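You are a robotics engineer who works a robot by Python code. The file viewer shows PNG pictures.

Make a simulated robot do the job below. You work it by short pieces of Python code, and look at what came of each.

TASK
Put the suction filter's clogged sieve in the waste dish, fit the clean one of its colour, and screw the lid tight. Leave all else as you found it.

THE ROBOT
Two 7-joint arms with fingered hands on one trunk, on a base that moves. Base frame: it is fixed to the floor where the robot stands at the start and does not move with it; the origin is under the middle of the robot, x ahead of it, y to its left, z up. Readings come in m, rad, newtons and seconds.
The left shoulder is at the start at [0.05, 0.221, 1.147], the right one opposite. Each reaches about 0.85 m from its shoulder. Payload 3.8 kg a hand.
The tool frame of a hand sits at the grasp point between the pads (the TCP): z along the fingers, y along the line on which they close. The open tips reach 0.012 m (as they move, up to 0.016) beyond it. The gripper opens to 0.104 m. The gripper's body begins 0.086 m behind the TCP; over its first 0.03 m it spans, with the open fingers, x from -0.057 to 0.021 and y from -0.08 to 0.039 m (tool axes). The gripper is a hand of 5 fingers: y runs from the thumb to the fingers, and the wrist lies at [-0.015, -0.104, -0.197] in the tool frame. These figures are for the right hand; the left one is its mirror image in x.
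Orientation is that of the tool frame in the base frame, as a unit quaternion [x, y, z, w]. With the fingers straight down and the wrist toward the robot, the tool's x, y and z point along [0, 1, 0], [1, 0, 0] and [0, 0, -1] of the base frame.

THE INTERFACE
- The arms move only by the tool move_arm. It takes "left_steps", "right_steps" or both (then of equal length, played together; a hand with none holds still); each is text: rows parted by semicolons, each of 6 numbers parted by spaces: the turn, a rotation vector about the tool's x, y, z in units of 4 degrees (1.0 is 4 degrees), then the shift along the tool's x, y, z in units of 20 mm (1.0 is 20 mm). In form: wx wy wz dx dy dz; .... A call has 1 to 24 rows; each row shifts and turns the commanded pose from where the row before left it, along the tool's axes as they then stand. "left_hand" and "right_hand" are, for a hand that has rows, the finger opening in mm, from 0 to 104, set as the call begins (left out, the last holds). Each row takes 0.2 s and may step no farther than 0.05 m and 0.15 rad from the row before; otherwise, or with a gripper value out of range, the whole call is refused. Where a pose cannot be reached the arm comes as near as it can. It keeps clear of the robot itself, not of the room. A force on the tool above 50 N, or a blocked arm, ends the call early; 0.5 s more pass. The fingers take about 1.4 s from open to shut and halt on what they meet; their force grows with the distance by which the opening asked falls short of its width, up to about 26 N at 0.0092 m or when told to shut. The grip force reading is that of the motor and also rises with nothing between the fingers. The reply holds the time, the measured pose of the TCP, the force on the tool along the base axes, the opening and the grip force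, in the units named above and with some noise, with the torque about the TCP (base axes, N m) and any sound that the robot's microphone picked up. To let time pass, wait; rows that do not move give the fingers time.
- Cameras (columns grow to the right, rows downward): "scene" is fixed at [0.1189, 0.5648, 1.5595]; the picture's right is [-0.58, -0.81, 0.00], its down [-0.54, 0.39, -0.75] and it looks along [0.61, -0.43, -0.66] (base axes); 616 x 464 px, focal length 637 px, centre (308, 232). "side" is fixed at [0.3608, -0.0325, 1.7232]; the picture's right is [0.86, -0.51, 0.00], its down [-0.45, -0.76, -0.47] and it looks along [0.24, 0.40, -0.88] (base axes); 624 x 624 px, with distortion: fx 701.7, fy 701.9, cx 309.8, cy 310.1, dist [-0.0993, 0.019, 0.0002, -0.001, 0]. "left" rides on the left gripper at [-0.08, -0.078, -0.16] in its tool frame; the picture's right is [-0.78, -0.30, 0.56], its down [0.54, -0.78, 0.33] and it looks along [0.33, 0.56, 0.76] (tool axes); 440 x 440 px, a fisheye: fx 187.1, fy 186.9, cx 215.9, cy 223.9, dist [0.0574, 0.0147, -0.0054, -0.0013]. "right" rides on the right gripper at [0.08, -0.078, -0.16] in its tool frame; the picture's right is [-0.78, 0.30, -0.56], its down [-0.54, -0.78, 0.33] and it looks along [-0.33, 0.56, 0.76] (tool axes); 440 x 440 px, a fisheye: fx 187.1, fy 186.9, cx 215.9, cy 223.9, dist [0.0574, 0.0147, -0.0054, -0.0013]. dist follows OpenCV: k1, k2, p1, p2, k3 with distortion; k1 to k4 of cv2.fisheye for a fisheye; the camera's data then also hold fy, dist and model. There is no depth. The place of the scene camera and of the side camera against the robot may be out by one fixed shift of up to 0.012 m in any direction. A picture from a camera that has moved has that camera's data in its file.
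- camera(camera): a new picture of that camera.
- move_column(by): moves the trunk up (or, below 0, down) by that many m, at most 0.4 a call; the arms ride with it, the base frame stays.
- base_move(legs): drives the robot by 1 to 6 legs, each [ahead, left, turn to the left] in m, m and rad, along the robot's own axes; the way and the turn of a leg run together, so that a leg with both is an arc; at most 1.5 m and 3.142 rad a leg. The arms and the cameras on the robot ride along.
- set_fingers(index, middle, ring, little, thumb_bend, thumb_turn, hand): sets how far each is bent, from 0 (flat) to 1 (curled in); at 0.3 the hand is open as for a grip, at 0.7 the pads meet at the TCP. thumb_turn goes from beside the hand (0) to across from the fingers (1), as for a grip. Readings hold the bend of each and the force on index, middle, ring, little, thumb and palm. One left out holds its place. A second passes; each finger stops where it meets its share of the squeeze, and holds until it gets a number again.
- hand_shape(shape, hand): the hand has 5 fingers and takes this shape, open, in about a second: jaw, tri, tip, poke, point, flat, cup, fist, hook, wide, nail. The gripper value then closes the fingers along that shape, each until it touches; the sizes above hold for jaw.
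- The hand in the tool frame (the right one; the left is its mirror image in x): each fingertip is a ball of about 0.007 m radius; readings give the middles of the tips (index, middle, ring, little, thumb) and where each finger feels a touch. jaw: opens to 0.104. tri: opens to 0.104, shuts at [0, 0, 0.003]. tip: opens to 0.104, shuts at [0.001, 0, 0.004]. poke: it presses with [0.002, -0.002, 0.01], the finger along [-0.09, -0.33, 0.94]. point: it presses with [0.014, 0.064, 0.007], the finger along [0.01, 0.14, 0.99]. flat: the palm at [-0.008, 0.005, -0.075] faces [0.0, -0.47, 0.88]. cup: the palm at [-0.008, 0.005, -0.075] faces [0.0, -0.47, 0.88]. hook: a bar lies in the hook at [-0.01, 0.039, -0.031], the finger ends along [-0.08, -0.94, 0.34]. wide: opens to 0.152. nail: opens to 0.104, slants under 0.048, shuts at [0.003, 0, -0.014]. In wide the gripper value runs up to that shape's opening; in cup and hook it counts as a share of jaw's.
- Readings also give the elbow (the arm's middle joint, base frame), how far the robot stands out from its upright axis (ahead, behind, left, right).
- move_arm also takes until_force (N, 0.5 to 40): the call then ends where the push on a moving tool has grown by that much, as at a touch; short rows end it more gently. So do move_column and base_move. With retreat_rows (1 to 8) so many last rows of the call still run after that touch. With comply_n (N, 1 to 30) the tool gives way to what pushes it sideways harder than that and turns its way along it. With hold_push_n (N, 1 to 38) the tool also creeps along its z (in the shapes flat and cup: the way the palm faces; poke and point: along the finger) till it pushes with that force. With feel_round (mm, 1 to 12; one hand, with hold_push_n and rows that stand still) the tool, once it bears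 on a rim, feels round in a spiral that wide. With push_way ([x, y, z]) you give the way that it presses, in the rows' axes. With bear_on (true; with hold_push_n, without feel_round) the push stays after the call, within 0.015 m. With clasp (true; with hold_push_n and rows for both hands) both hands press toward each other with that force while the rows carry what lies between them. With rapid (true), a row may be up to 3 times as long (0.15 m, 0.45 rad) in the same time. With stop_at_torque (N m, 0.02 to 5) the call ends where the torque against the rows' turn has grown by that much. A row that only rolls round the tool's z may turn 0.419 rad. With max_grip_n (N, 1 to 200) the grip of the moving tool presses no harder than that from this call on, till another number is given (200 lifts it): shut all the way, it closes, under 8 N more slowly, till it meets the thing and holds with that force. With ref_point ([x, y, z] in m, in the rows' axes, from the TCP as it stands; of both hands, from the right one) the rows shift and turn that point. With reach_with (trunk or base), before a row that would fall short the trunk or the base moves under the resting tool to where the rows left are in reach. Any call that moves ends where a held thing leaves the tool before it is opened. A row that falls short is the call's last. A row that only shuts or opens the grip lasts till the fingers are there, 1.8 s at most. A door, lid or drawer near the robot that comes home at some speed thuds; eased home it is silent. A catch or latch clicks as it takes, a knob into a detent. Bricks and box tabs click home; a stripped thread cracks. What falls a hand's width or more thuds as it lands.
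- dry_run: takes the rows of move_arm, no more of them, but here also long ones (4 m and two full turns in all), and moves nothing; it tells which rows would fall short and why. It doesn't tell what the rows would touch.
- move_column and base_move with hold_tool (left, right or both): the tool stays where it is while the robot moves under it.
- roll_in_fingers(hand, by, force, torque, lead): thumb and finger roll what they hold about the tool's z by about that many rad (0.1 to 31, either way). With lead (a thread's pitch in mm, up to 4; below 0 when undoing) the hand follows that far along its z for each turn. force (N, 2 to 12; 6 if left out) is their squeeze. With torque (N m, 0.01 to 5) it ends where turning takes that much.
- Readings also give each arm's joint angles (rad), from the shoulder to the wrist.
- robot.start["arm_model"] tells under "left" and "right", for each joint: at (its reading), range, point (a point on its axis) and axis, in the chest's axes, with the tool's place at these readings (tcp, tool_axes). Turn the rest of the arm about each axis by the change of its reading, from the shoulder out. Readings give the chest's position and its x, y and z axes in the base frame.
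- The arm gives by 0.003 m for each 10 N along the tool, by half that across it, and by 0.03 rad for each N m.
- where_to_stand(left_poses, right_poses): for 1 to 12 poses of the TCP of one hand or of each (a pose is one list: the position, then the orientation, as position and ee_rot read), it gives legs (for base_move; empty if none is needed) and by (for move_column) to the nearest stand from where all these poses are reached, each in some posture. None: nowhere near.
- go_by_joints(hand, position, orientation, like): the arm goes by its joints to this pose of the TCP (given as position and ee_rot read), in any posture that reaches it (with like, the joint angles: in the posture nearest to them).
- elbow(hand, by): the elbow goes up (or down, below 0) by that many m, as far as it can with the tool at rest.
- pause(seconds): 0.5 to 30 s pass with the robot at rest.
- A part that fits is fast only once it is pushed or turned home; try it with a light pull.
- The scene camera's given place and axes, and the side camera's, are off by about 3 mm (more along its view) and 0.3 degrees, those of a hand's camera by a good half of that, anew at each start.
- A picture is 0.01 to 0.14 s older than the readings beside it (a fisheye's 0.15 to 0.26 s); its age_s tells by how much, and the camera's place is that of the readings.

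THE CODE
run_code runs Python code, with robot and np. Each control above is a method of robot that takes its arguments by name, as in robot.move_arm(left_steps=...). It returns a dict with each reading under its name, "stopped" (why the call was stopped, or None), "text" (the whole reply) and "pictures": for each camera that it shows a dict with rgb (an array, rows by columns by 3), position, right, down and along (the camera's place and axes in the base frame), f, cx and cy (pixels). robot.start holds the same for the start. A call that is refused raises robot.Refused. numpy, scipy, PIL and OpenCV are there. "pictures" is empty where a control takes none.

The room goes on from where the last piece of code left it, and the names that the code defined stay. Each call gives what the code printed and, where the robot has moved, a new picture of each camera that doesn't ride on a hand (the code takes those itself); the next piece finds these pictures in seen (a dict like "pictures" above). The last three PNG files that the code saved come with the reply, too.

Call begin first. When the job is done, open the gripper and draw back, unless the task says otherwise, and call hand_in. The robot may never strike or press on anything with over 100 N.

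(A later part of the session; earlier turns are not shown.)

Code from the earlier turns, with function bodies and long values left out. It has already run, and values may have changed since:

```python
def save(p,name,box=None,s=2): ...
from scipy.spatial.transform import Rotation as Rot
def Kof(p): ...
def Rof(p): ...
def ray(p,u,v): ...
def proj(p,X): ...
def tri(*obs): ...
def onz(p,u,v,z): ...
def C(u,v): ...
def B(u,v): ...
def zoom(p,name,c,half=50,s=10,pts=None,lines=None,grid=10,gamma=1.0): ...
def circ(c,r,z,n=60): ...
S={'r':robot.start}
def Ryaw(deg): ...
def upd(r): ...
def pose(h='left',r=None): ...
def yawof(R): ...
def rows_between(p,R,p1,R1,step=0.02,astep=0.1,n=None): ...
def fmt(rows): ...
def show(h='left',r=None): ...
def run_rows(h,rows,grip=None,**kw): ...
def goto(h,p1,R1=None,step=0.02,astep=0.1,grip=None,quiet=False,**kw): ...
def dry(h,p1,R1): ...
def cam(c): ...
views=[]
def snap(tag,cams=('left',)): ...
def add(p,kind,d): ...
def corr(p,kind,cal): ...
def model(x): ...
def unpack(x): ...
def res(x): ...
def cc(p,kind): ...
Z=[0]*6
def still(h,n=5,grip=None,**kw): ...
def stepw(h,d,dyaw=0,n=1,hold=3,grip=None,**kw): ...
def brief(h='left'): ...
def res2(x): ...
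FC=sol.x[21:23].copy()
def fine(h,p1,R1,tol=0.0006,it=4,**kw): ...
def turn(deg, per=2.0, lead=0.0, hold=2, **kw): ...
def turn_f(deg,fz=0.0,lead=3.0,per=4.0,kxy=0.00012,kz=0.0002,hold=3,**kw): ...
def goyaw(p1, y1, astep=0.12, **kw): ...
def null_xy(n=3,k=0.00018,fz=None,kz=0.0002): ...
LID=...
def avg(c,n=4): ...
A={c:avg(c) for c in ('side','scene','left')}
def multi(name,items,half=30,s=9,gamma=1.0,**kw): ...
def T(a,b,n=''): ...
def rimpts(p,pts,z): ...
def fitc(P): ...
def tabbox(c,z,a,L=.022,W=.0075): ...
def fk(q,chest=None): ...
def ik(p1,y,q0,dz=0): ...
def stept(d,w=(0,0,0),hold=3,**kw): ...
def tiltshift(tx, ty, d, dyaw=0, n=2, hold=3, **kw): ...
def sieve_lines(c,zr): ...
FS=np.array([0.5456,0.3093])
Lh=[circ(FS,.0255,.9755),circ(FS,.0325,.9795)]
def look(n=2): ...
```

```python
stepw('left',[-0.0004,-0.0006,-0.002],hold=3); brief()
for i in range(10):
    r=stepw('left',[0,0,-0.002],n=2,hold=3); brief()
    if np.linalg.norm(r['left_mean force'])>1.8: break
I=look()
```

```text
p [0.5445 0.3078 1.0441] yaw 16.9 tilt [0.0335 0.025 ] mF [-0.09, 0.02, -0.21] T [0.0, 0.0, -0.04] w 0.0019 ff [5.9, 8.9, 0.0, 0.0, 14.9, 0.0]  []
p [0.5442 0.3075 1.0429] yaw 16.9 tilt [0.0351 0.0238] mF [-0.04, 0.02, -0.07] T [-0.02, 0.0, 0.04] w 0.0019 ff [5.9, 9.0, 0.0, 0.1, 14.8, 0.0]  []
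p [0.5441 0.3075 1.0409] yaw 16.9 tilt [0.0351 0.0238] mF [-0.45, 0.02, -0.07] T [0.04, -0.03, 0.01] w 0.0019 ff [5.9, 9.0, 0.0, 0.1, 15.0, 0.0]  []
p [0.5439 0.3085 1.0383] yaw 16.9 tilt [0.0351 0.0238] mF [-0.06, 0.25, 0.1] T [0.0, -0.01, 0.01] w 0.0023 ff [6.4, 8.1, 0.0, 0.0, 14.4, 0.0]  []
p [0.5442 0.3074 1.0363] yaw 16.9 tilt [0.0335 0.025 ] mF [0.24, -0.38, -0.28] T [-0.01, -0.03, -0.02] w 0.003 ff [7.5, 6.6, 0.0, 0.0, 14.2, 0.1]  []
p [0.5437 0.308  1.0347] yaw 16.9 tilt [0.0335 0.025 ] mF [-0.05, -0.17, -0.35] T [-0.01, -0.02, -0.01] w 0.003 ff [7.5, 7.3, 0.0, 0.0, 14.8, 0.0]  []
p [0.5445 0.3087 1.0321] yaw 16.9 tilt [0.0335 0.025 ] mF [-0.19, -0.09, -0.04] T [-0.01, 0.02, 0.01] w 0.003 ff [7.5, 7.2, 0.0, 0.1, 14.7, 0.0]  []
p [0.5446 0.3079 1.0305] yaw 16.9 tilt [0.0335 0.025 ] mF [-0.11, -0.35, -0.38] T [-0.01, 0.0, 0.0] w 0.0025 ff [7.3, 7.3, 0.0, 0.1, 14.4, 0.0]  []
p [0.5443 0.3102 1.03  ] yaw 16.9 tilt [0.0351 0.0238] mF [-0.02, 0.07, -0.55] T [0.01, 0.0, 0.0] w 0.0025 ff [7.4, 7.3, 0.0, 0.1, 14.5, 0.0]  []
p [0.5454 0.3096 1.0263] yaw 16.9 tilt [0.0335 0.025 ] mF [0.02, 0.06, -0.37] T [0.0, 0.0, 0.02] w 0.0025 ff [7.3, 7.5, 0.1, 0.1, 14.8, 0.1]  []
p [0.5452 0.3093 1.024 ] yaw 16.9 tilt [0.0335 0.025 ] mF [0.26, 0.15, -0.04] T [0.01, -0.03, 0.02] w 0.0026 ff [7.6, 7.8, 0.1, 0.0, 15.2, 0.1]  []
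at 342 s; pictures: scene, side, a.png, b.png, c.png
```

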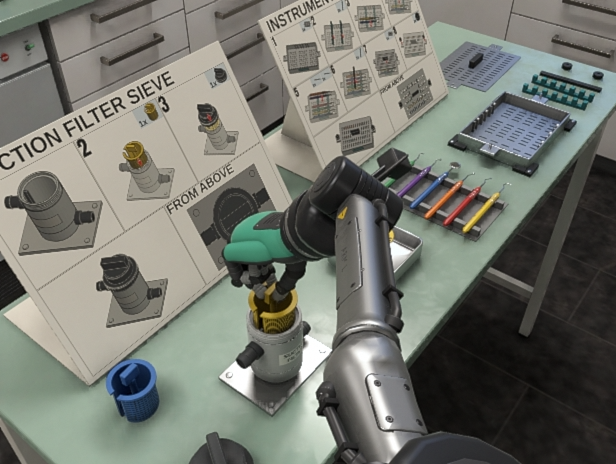

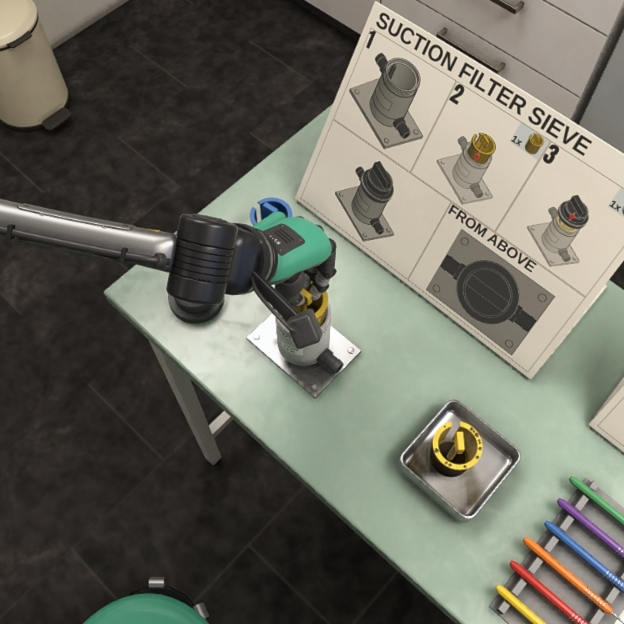

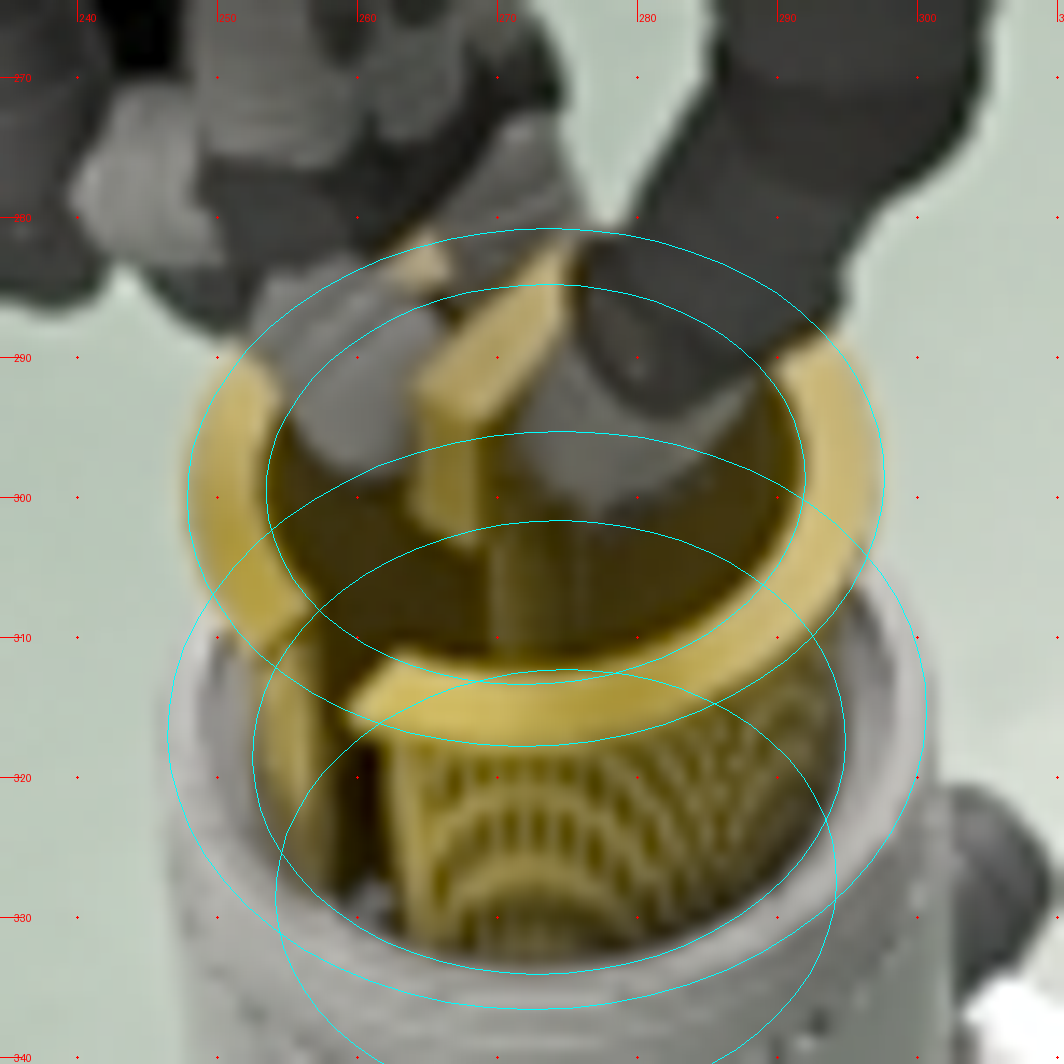

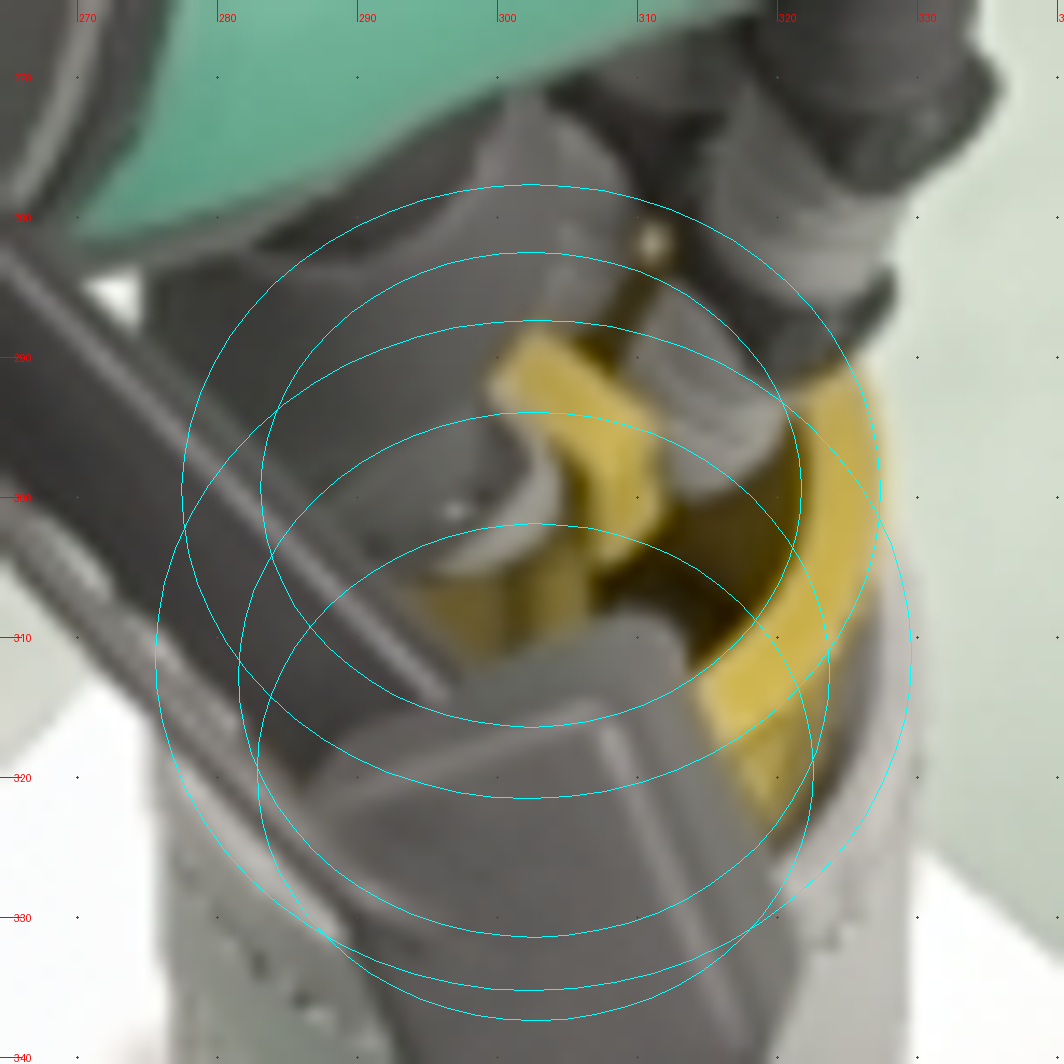

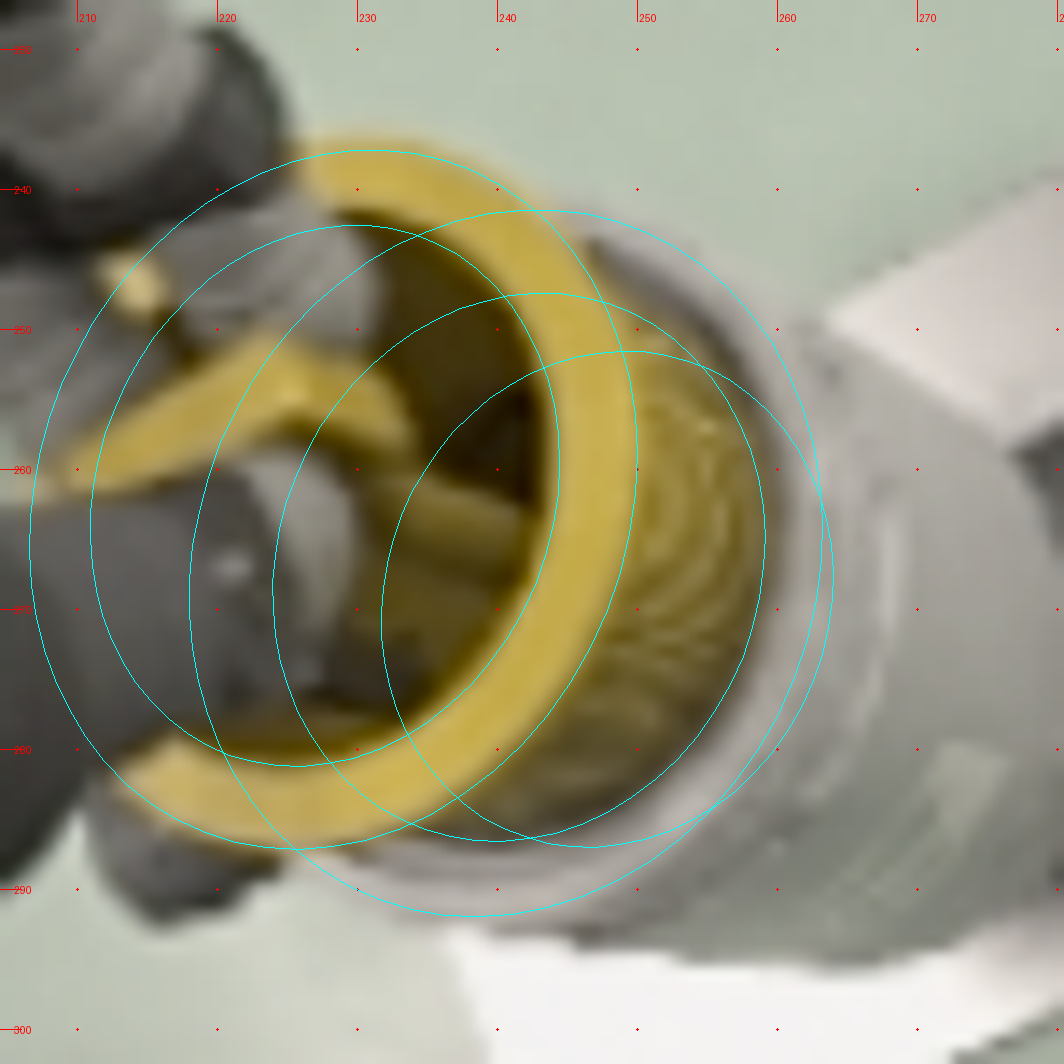

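```python
for i in range(24):
    z=pose('left')[0][2]; dz=0.003 if z>1.004 else 0.001
    F=np.array(S['r'].get('left_mean force',[0,0,0])); k=0.00015
    r=stepw('left',[F[0]*k,F[1]*k,-dz],n=2 if dz>.002 else 1,hold=3); brief()
    if r['left_mean force'][2]>2.0 or np.linalg.norm(r['left_mean force'])>4: break
I=look()
```

```text
p [0.5456 0.308  1.0212] yaw 16.9 tilt [0.0335 0.025 ] mF [-0.11, -0.29, -0.39] T [0.01, 0.0, 0.02] w 0.0026 ff [7.5, 7.8, 0.0, 0.0, 15.3, 0.1]  []
p [0.5455 0.3086 1.0194] yaw 16.9 tilt [0.0335 0.025 ] mF [0.16, -0.3, 0.03] T [-0.02, 0.02, -0.04] w 0.0026 ff [7.6, 7.7, 0.0, 0.1, 15.3, 0.1]  []
p [0.5456 0.3079 1.0156] yaw 16.9 tilt [0.0351 0.0238] mF [0.17, 0.06, -0.23] T [0.04, -0.01, 0.02] w 0.0027 ff [7.6, 7.8, 0.0, 0.0, 15.4, 0.0]  []
p [0.5453 0.3088 1.0127] yaw 16.9 tilt [0.0335 0.025 ] mF [-0.23, 0.08, -0.06] T [0.01, -0.04, -0.04] w 0.0023 ff [8.1, 7.6, 0.0, 0.0, 16.0, 0.0]  []
p [0.5448 0.3083 1.0101] yaw 16.9 tilt [0.0335 0.025 ] mF [-0.13, 0.02, -0.49] T [0.03, 0.0, -0.02] w 0.0023 ff [7.9, 7.8, 0.0, 0.0, 15.9, 0.1]  []
p [0.5442 0.3089 1.0068] yaw 16.9 tilt [0.0335 0.025 ] mF [-0.15, -0.17, -0.14] T [0.03, -0.03, 0.02] w 0.0025 ff [8.4, 7.6, 0.0, 0.0, 15.9, 0.0]  []
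p [0.5446 0.3086 1.0039] yaw 16.9 tilt [0.0335 0.025 ] mF [-0.09, -0.28, -0.18] T [-0.04, -0.02, 0.02] w 0.0029 ff [8.7, 7.5, 0.1, 0.0, 16.1, 0.1]  []
p [0.5454 0.3081 1.0021] yaw 16.9 tilt [0.0346 0.0266] mF [0.27, 0.56, -0.02] T [-0.02, -0.01, 0.0] w 0.0031 ff [8.4, 7.7, 0.0, 0.0, 16.1, 0.1]  []
p [0.545  0.3091 1.0008] yaw 16.9 tilt [0.0335 0.025 ] mF [-0.19, -0.28, -0.4] T [0.02, -0.04, 0.0] w 0.0031 ff [8.4, 7.5, 0.0, 0.0, 16.2, 0.1]  []
p [0.545  0.3091 1.0009] yaw 16.9 tilt [0.0335 0.025 ] mF [-0.38, -0.02, -0.04] T [0.02, 0.01, 0.0] w 0.0031 ff [8.4, 7.6, 0.0, 0.0, 16.2, 0.0]  []
p [0.5439 0.309  0.9997] yaw 16.9 tilt [0.0335 0.025 ] mF [-0.28, -0.09, -0.25] T [0.0, 0.02, 0.05] w 0.0031 ff [8.4, 7.5, 0.0, 0.0, 16.2, 0.0]  []
p [0.5439 0.3079 0.9992] yaw 16.9 tilt [0.0351 0.0238] mF [0.0, 0.33, 0.05] T [0.02, 0.0, -0.04] w 0.0033 ff [8.0, 7.9, 0.1, 0.0, 16.1, 0.0]  []
p [0.5445 0.3096 0.9973] yaw 16.9 tilt [0.0335 0.025 ] mF [0.24, -0.17, -0.38] T [-0.02, -0.01, 0.0] w 0.0033 ff [8.2, 7.3, 0.0, 0.1, 15.5, 0.0]  []
p [0.5445 0.3093 0.9969] yaw 16.9 tilt [0.0335 0.025 ] mF [0.11, 0.01, -0.12] T [-0.03, 0.0, 0.0] w 0.0033 ff [7.3, 7.6, 0.0, 0.0, 14.8, 0.0]  []
p [0.5447 0.3094 0.9964] yaw 16.9 tilt [0.0335 0.025 ] mF [0.04, 0.05, -0.5] T [-0.01, -0.02, 0.0] w 0.0033 ff [7.2, 7.6, 0.0, 0.0, 14.8, 0.0]  []
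p [0.5448 0.309  0.9944] yaw 16.9 tilt [0.0335 0.025 ] mF [-0.08, -0.25, -0.19] T [-0.02, -0.02, 0.01] w 0.0033 ff [7.3, 7.6, 0.0, 0.0, 14.7, 0.1]  []
p [0.5447 0.3087 0.9942] yaw 16.9 tilt [0.0335 0.025 ] mF [-0.16, 0.05, -0.09] T [0.02, 0.03, -0.03] w 0.0033 ff [7.3, 7.5, 0.1, 0.0, 14.9, 0.0]  []
p [0.5448 0.3093 0.9931] yaw 16.9 tilt [0.0351 0.0238] mF [0.07, -0.04, -0.06] T [0.03, 0.03, -0.01] w 0.0034 ff [7.5, 7.6, 0.1, 0.0, 15.0, 0.1]  []
p [0.5448 0.3089 0.9926] yaw 16.9 tilt [0.0351 0.0238] mF [0.03, -0.06, 0.08] T [0.02, -0.01, 0.01] w 0.0034 ff [7.4, 7.6, 0.0, 0.0, 15.0, 0.0]  []
p [0.5443 0.3089 0.9925] yaw 16.9 tilt [0.0351 0.0238] mF [-0.02, 0.15, 2.72] T [0.04, 0.04, 0.01] w 0.0034 ff [7.7, 7.7, 0.0, 0.0, 15.3, 0.2]  []
at 363 s; pictures: scene, side, a.png, b.png, c.png
```

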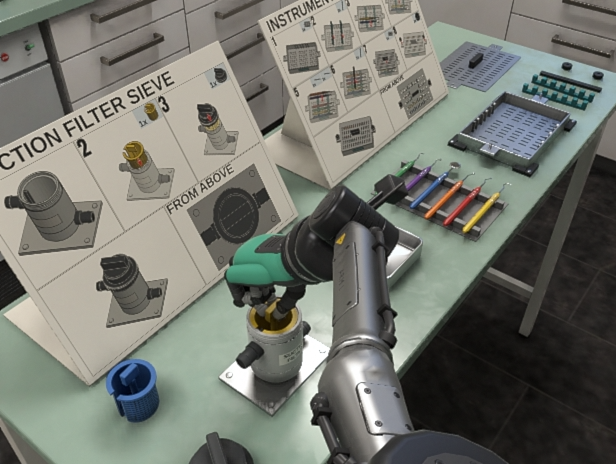

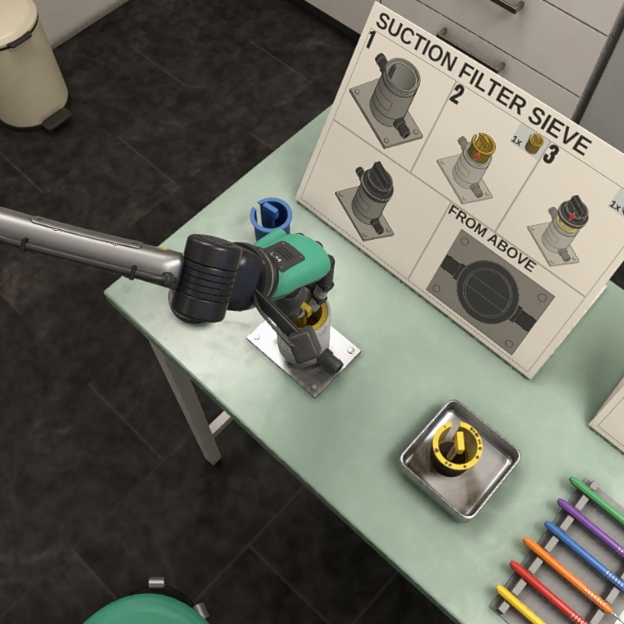

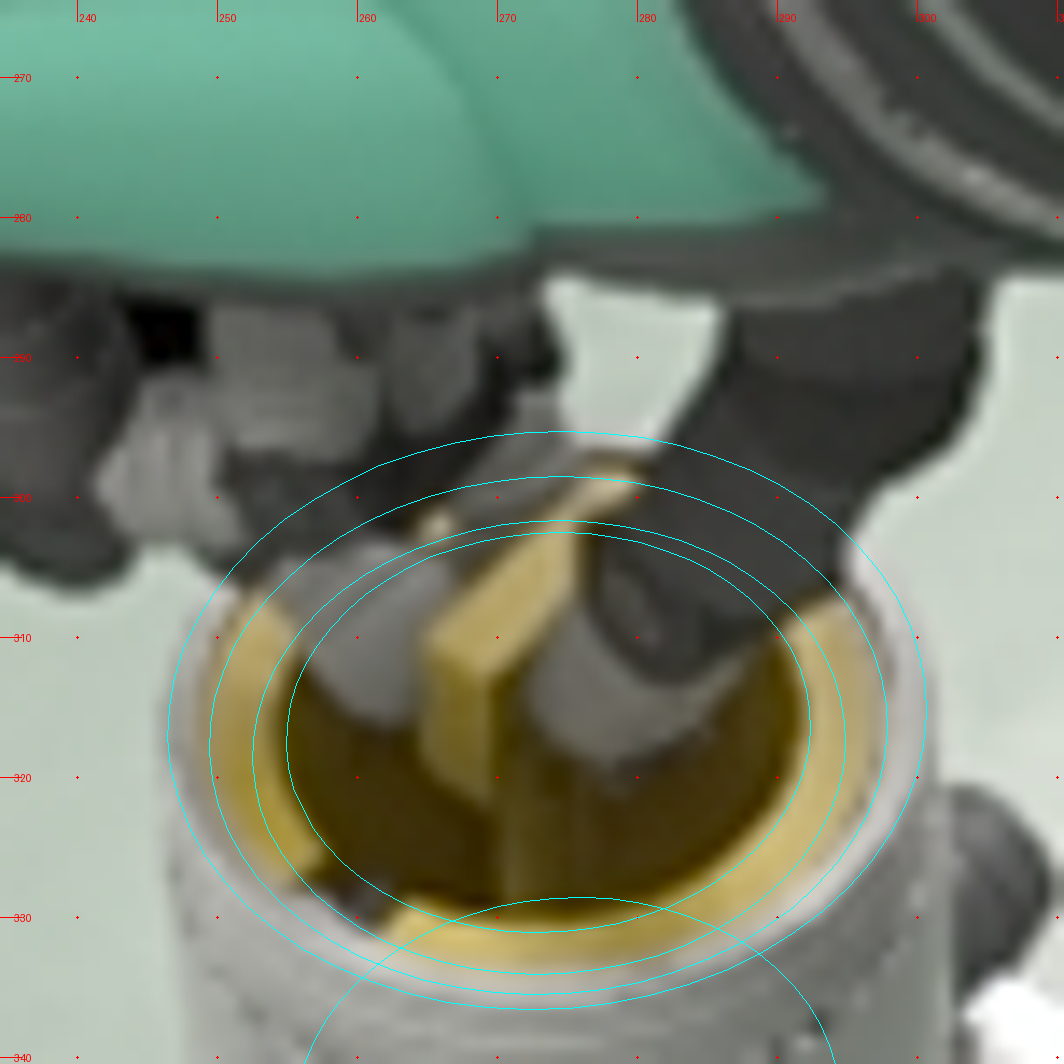

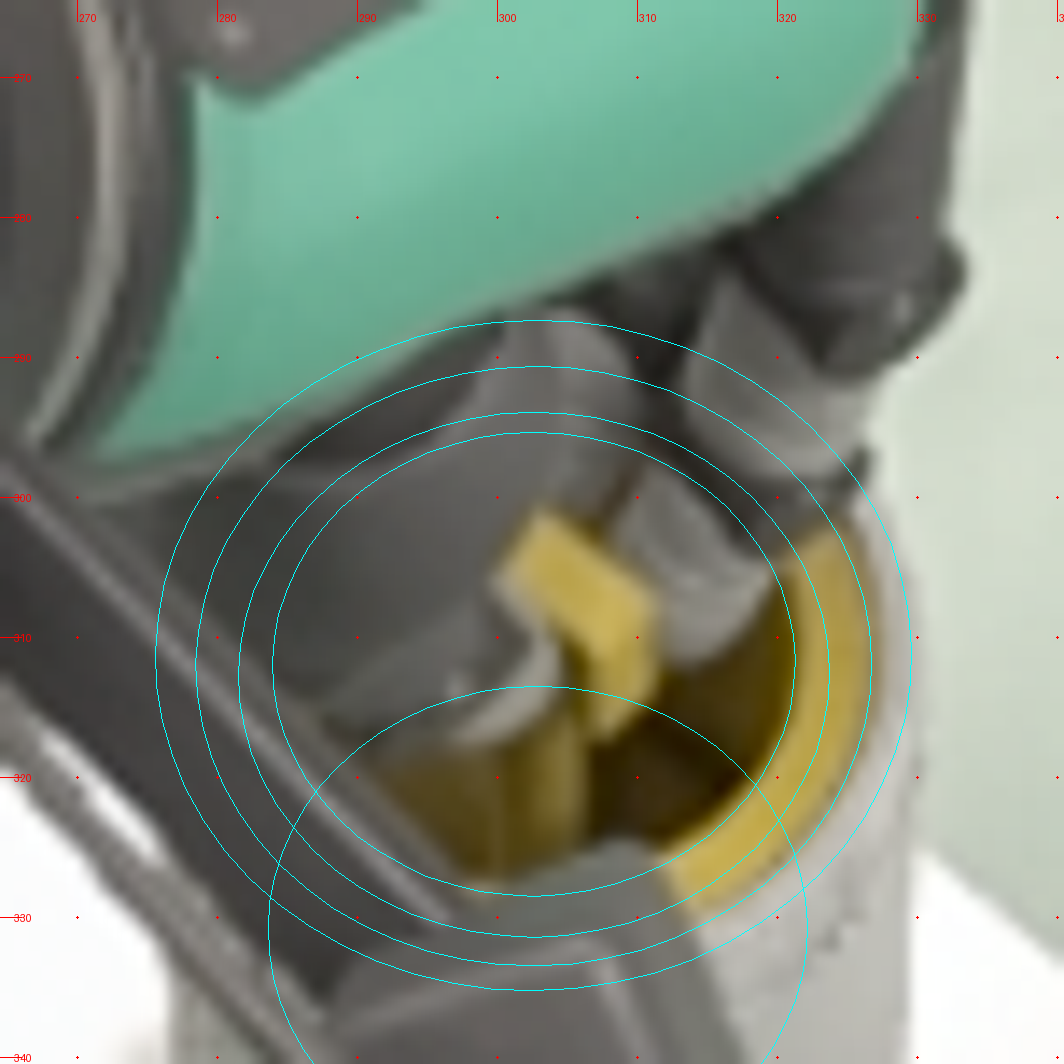

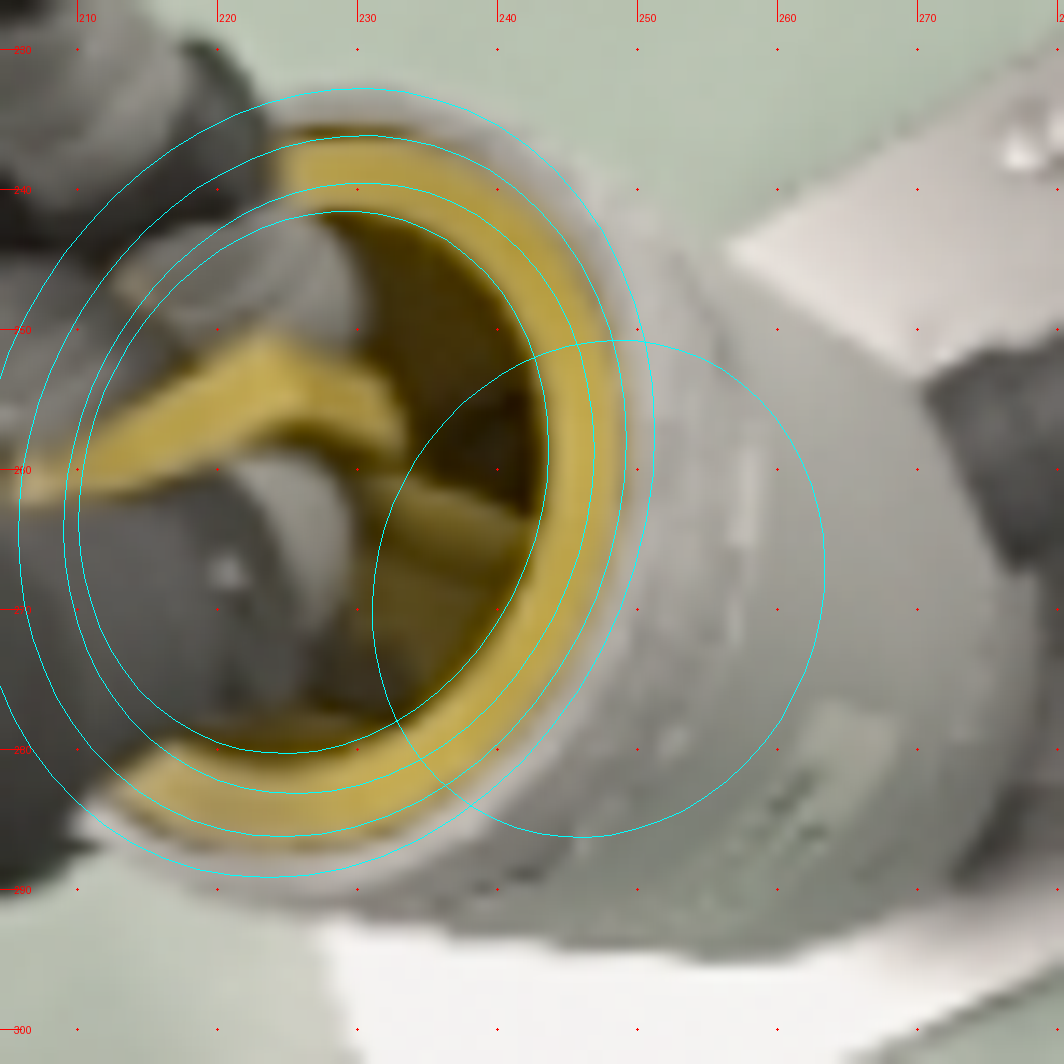

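```python
for i in range(2):
    r=stepw('left',[0,0,-0.0008],hold=3); brief()
stepw('left',[0,0,0.0022],n=2,hold=2); brief()
still('left',5,grip=22); brief()
p,R=pose('left'); goto('left',p+[0,0,0.02],R,step=0.004,quiet=True); goto('left',p+[0,0,0.05],17,step=0.01,quiet=True); brief()
goto('left',[0.4547,0.4439,1.03],-20,step=0.015,quiet=True,grip=84)
goto('left',[0.4547,0.4439,0.9993],-20,step=0.015,quiet=True); brief()
upd(robot.pause(seconds=0.5))
A2={c:avg(c) for c in ('side','scene','left')}
multi('a.png',[(A2['side'],[FC[0],FC[1],.985]),(A['side'],[FC[0],FC[1],.985])],half=32,s=12)
multi('b.png',[(A2['scene'],[FC[0],FC[1],.985]),(A['scene'],[FC[0],FC[1],.985])],half=32,s=12)
def lid_lines(c,zb): return [circ(c,.0285,zb+.032),circ(c,.0378,zb+.012),circ(c,.0378,zb)]
multi('c.png',[(A2['side'],[.455,.445,.91]),(A2['left'],[.455,.445,.91])],half=35,s=11,gamma=.6,lines=lid_lines(LID,.8825))
```

```text
p [0.5443 0.3089 0.9923] yaw 17.0 tilt [0.0362 0.0254] mF [-0.37, 0.92, 4.5] T [-0.03, -0.01, 0.03] w 0.0034 ff [8.0, 7.8, 0.1, 0.1, 15.9, 0.0]  []
p [0.5443 0.3089 0.9923] yaw 17.0 tilt [0.0362 0.0254] mF [-0.52, 0.56, 4.13] T [0.02, -0.03, 0.02] w 0.0034 ff [7.8, 7.7, 0.0, 0.0, 15.9, 0.0]  []
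p [0.544  0.3084 0.9924] yaw 17.0 tilt [0.0334 0.025 ] mF [-0.21, -0.06, 2.74] T [0.01, 0.01, 0.0] w 0.0034 ff [7.6, 7.7, 0.1, 0.1, 15.8, 0.0]  []
p [0.5444 0.3098 0.9913] yaw 17.0 tilt [0.0334 0.025 ] mF [0.0, 0.22, 0.62] T [0.0, 0.02, 0.0] w 0.0215 ff [0.1, 0.1, 0.1, 0.0, 0.1, 0.1]  []
p [0.5423 0.31   1.0412] yaw 17.1 tilt [ 0.002 -0.004] mF [-0.4, 0.8, -0.3] T [0.02, 0.01, 0.02] w 0.0215 ff [0.1, 0.0, 0.0, 0.1, 0.0, 0.0]  []
p [0.4544 0.4438 0.9985] yaw -20.2 tilt [-0.0061 -0.0018] mF [-0.3, 0.3, 0.5] T [0.01, -0.02, 0.03] w 0.0858 ff [0.0, 0.0, 0.0, 0.1, 0.0, 0.1]  []
at 374 s; pictures: scene, side, a.png, b.png, c.png
```

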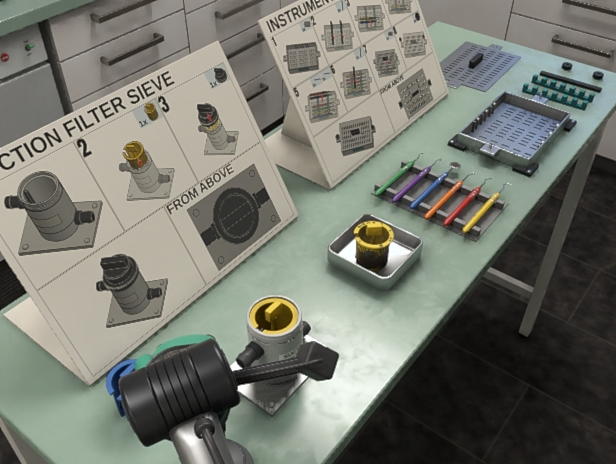

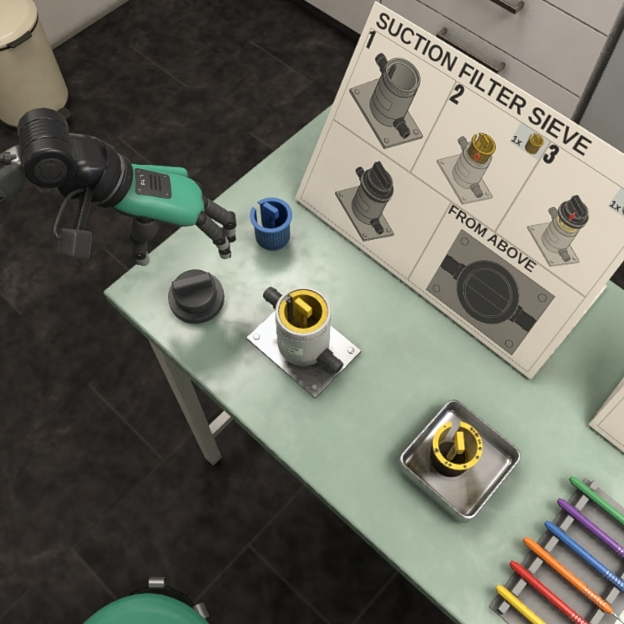

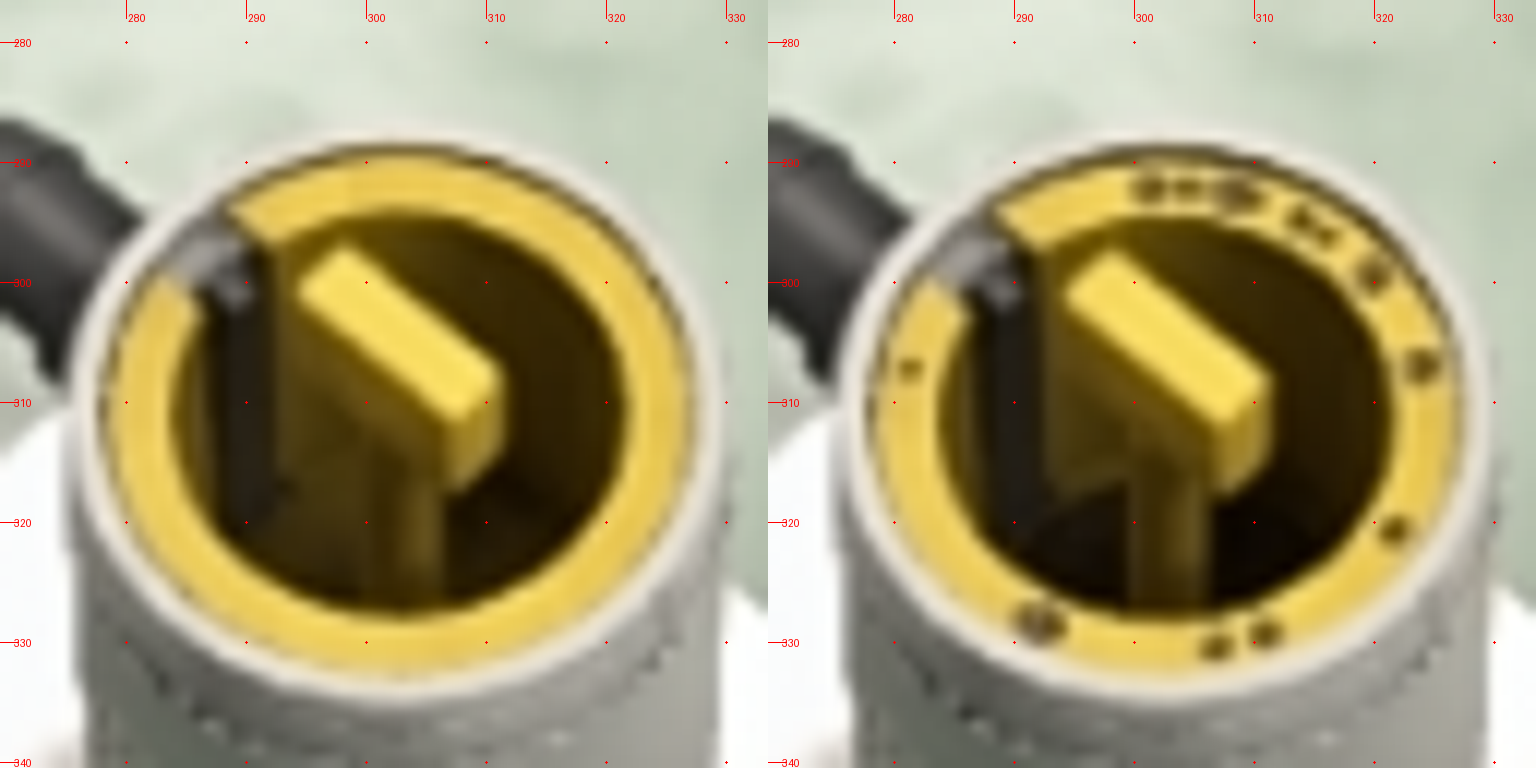

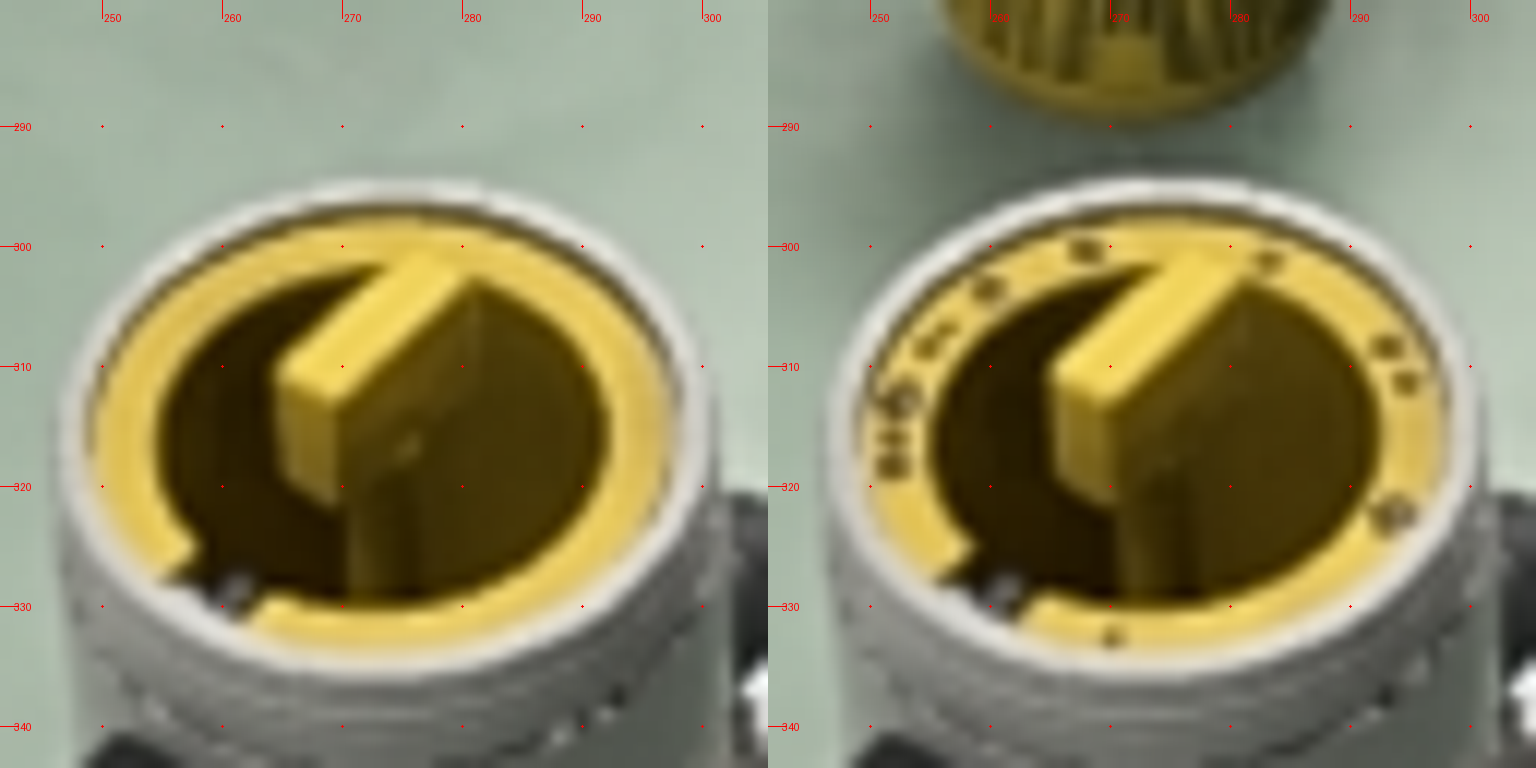

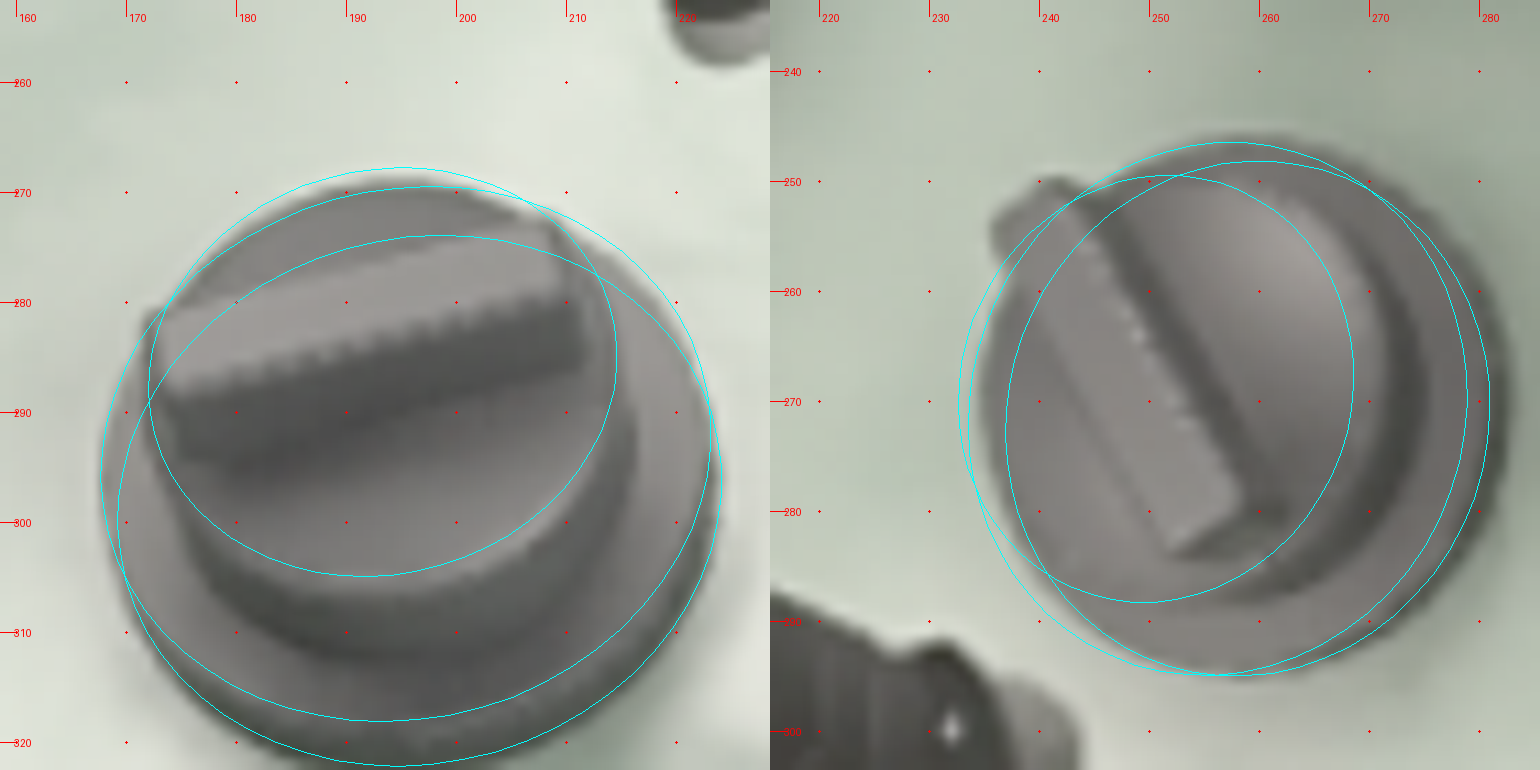

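```python
goto('left',[0.4549,0.4445,0.935],-20.1,step=0.012,quiet=True); brief()
r=goto('left',[0.4549,0.4445,0.913],-20.1,step=0.004,until_force=4,quiet=True); brief()
fine('left',[0.4549,0.4445,0.9103],-20.1,tol=0.001,it=3)
r=still('left',8,grip=0,max_grip_n=200); brief(); print(r['left_fingertips'],r.get('left_touch'),r['left_grip_force'])
p,R=pose('left'); goto('left',p+[0,0,0.02],R,step=0.005,quiet=True); brief()
upd(robot.pause(seconds=0.5))
L1=avg('left',2)
vv=[v for v in views if v['tag']=='overlidspot'][0]
multi('a.png',[(L1,(230,260)),(vv['left'],(230,260))],half=42,s=9,gamma=.6)
```

```text
p [0.4544 0.4447 0.9342] yaw -20.2 tilt [-0.0044 -0.0006] mF [0.5, -0.5, -0.6] T [-0.01, 0.0, -0.01] w 0.0858 ff [0.0, 0.1, 0.0, 0.0, 0.0, 0.0]  []
p [0.4564 0.4433 0.914 ] yaw -20.4 tilt [0.0044 0.0006] mF [-0.3, -1.2, 0.0] T [-0.03, -0.03, 0.01] w 0.0858 ff [0.0, 0.0, 0.0, 0.0, 0.0, 0.0]  []
p [0.4544 0.4429 0.9104] yaw -20.4 tilt [-0.001  -0.0056] mF [-0.8, 0.0, 0.1] T [-0.02, -0.01, 0.02] w 0.0858 ff [0.1, 0.1, 0.0, 0.1, 0.0, 0.0]  []
p [0.4546 0.4431 0.9108] yaw -20.4 tilt [-0.001  -0.0056] mF [0.02, -0.02, 0.01] T [0.0, 0.0, -0.01] w 0.0445 ff [13.3, 11.6, 0.1, 0.1, 24.8, 0.1]  []
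[[-0.0089, 0.0298, 0.0035], [0.0086, 0.0289, 0.0027], [0.0252, -0.007, -0.0635], [0.0369, -0.007, -0.0681], [-0.0003, -0.034, 0.0023]] [[-0.0076, 0.0265, 0.0038], [0.0065, 0.0247, 0.0033], None, None, [-0.0006, -0.0301, 0.0016]] 26.8
p [0.4543 0.4465 0.9306] yaw -20.4 tilt [-0.001  -0.0056] mF [0.3, 1.0, -0.9] T [-0.02, 0.0, 0.01] w 0.0445 ff [13.5, 11.5, 0.0, 0.0, 24.8, 0.1]  []
at 384 s; pictures: scene, side, a.png
```

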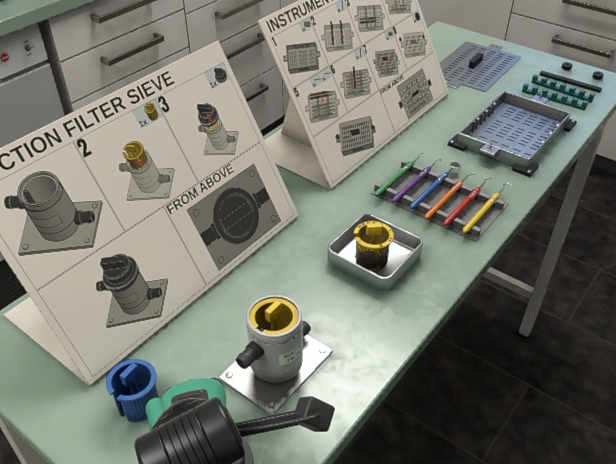

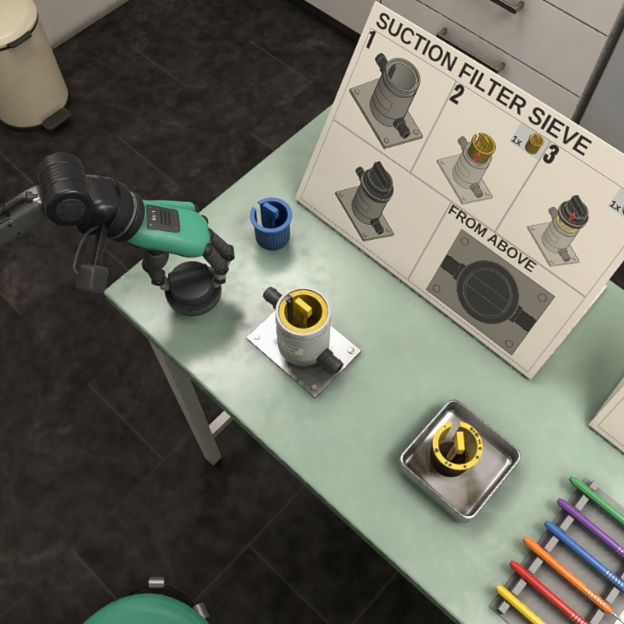

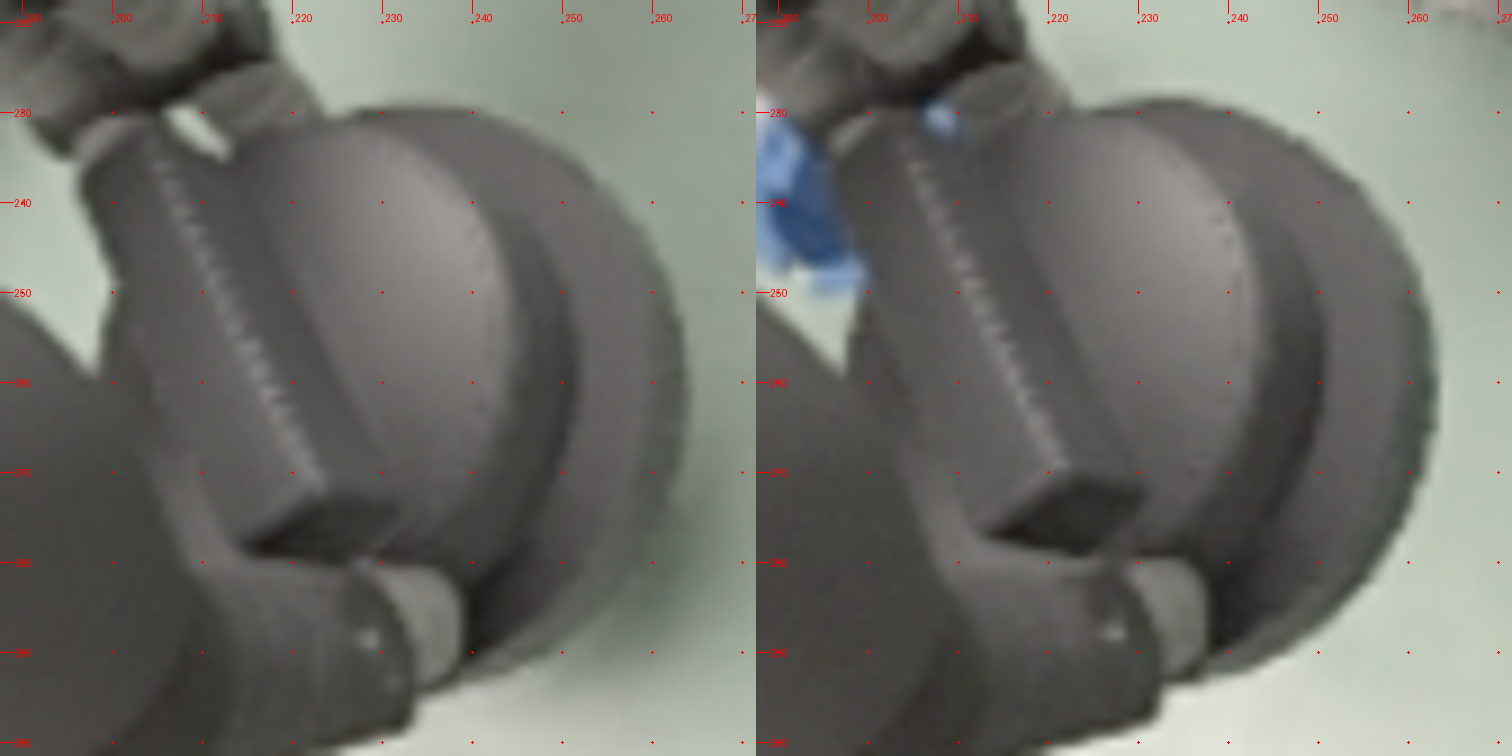

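```python
goto('left',[0.46,0.44,1.06],-20,step=0.015,quiet=True)
goto('left',[0.53,0.33,1.065],0,step=0.015,quiet=True)
goyaw([0.5412,0.3102,1.055],105,astep=0.1)
fine('left',[0.5412,0.3102,1.03],106,tol=0.001,it=3); print(S['r']['left_joint angles'])
upd(robot.pause(seconds=0.5))
def lookl(n=2):
    I={c:avg(c,n) for c in ('left','side','scene')}; zb=pose('left')[0][2]-0.0282
    for c,nm,ce in (('scene','a',(273,315)),('side','b',(303,318)),('left','c',(240,262))):
        zoom(I[c],nm+'.png',ce,40,13,gamma=0.6,lines=lid_lines(FS,zb)[1:]+[circ(FS,.0325,.9795)])
    return I
I=lookl()
```

```text
p [0.5405 0.3094 1.0539] yaw 105.2 tilt [-0.0067  0.0052] mF [-0.3, 0.2, -1.8] T [0.05, 0.02, -0.03] w 0.0435 ff [14.4, 12.9, 0.0, 0.1, 25.8, 0.1]  []
p [0.5419 0.3108 1.029 ] yaw 106.1 tilt [ 0.0023 -0.0017] mF [-0.1, -0.5, -1.6] T [0.01, 0.01, 0.0] w 0.0435 ff [14.4, 12.9, 0.1, 0.0, 25.8, 0.0]  []
[-0.815, 2.553, 0.878, 1.408, 1.707, -1.868, 2.417]
at 395 s; pictures: scene, side, a.png, b.png, c.png
```

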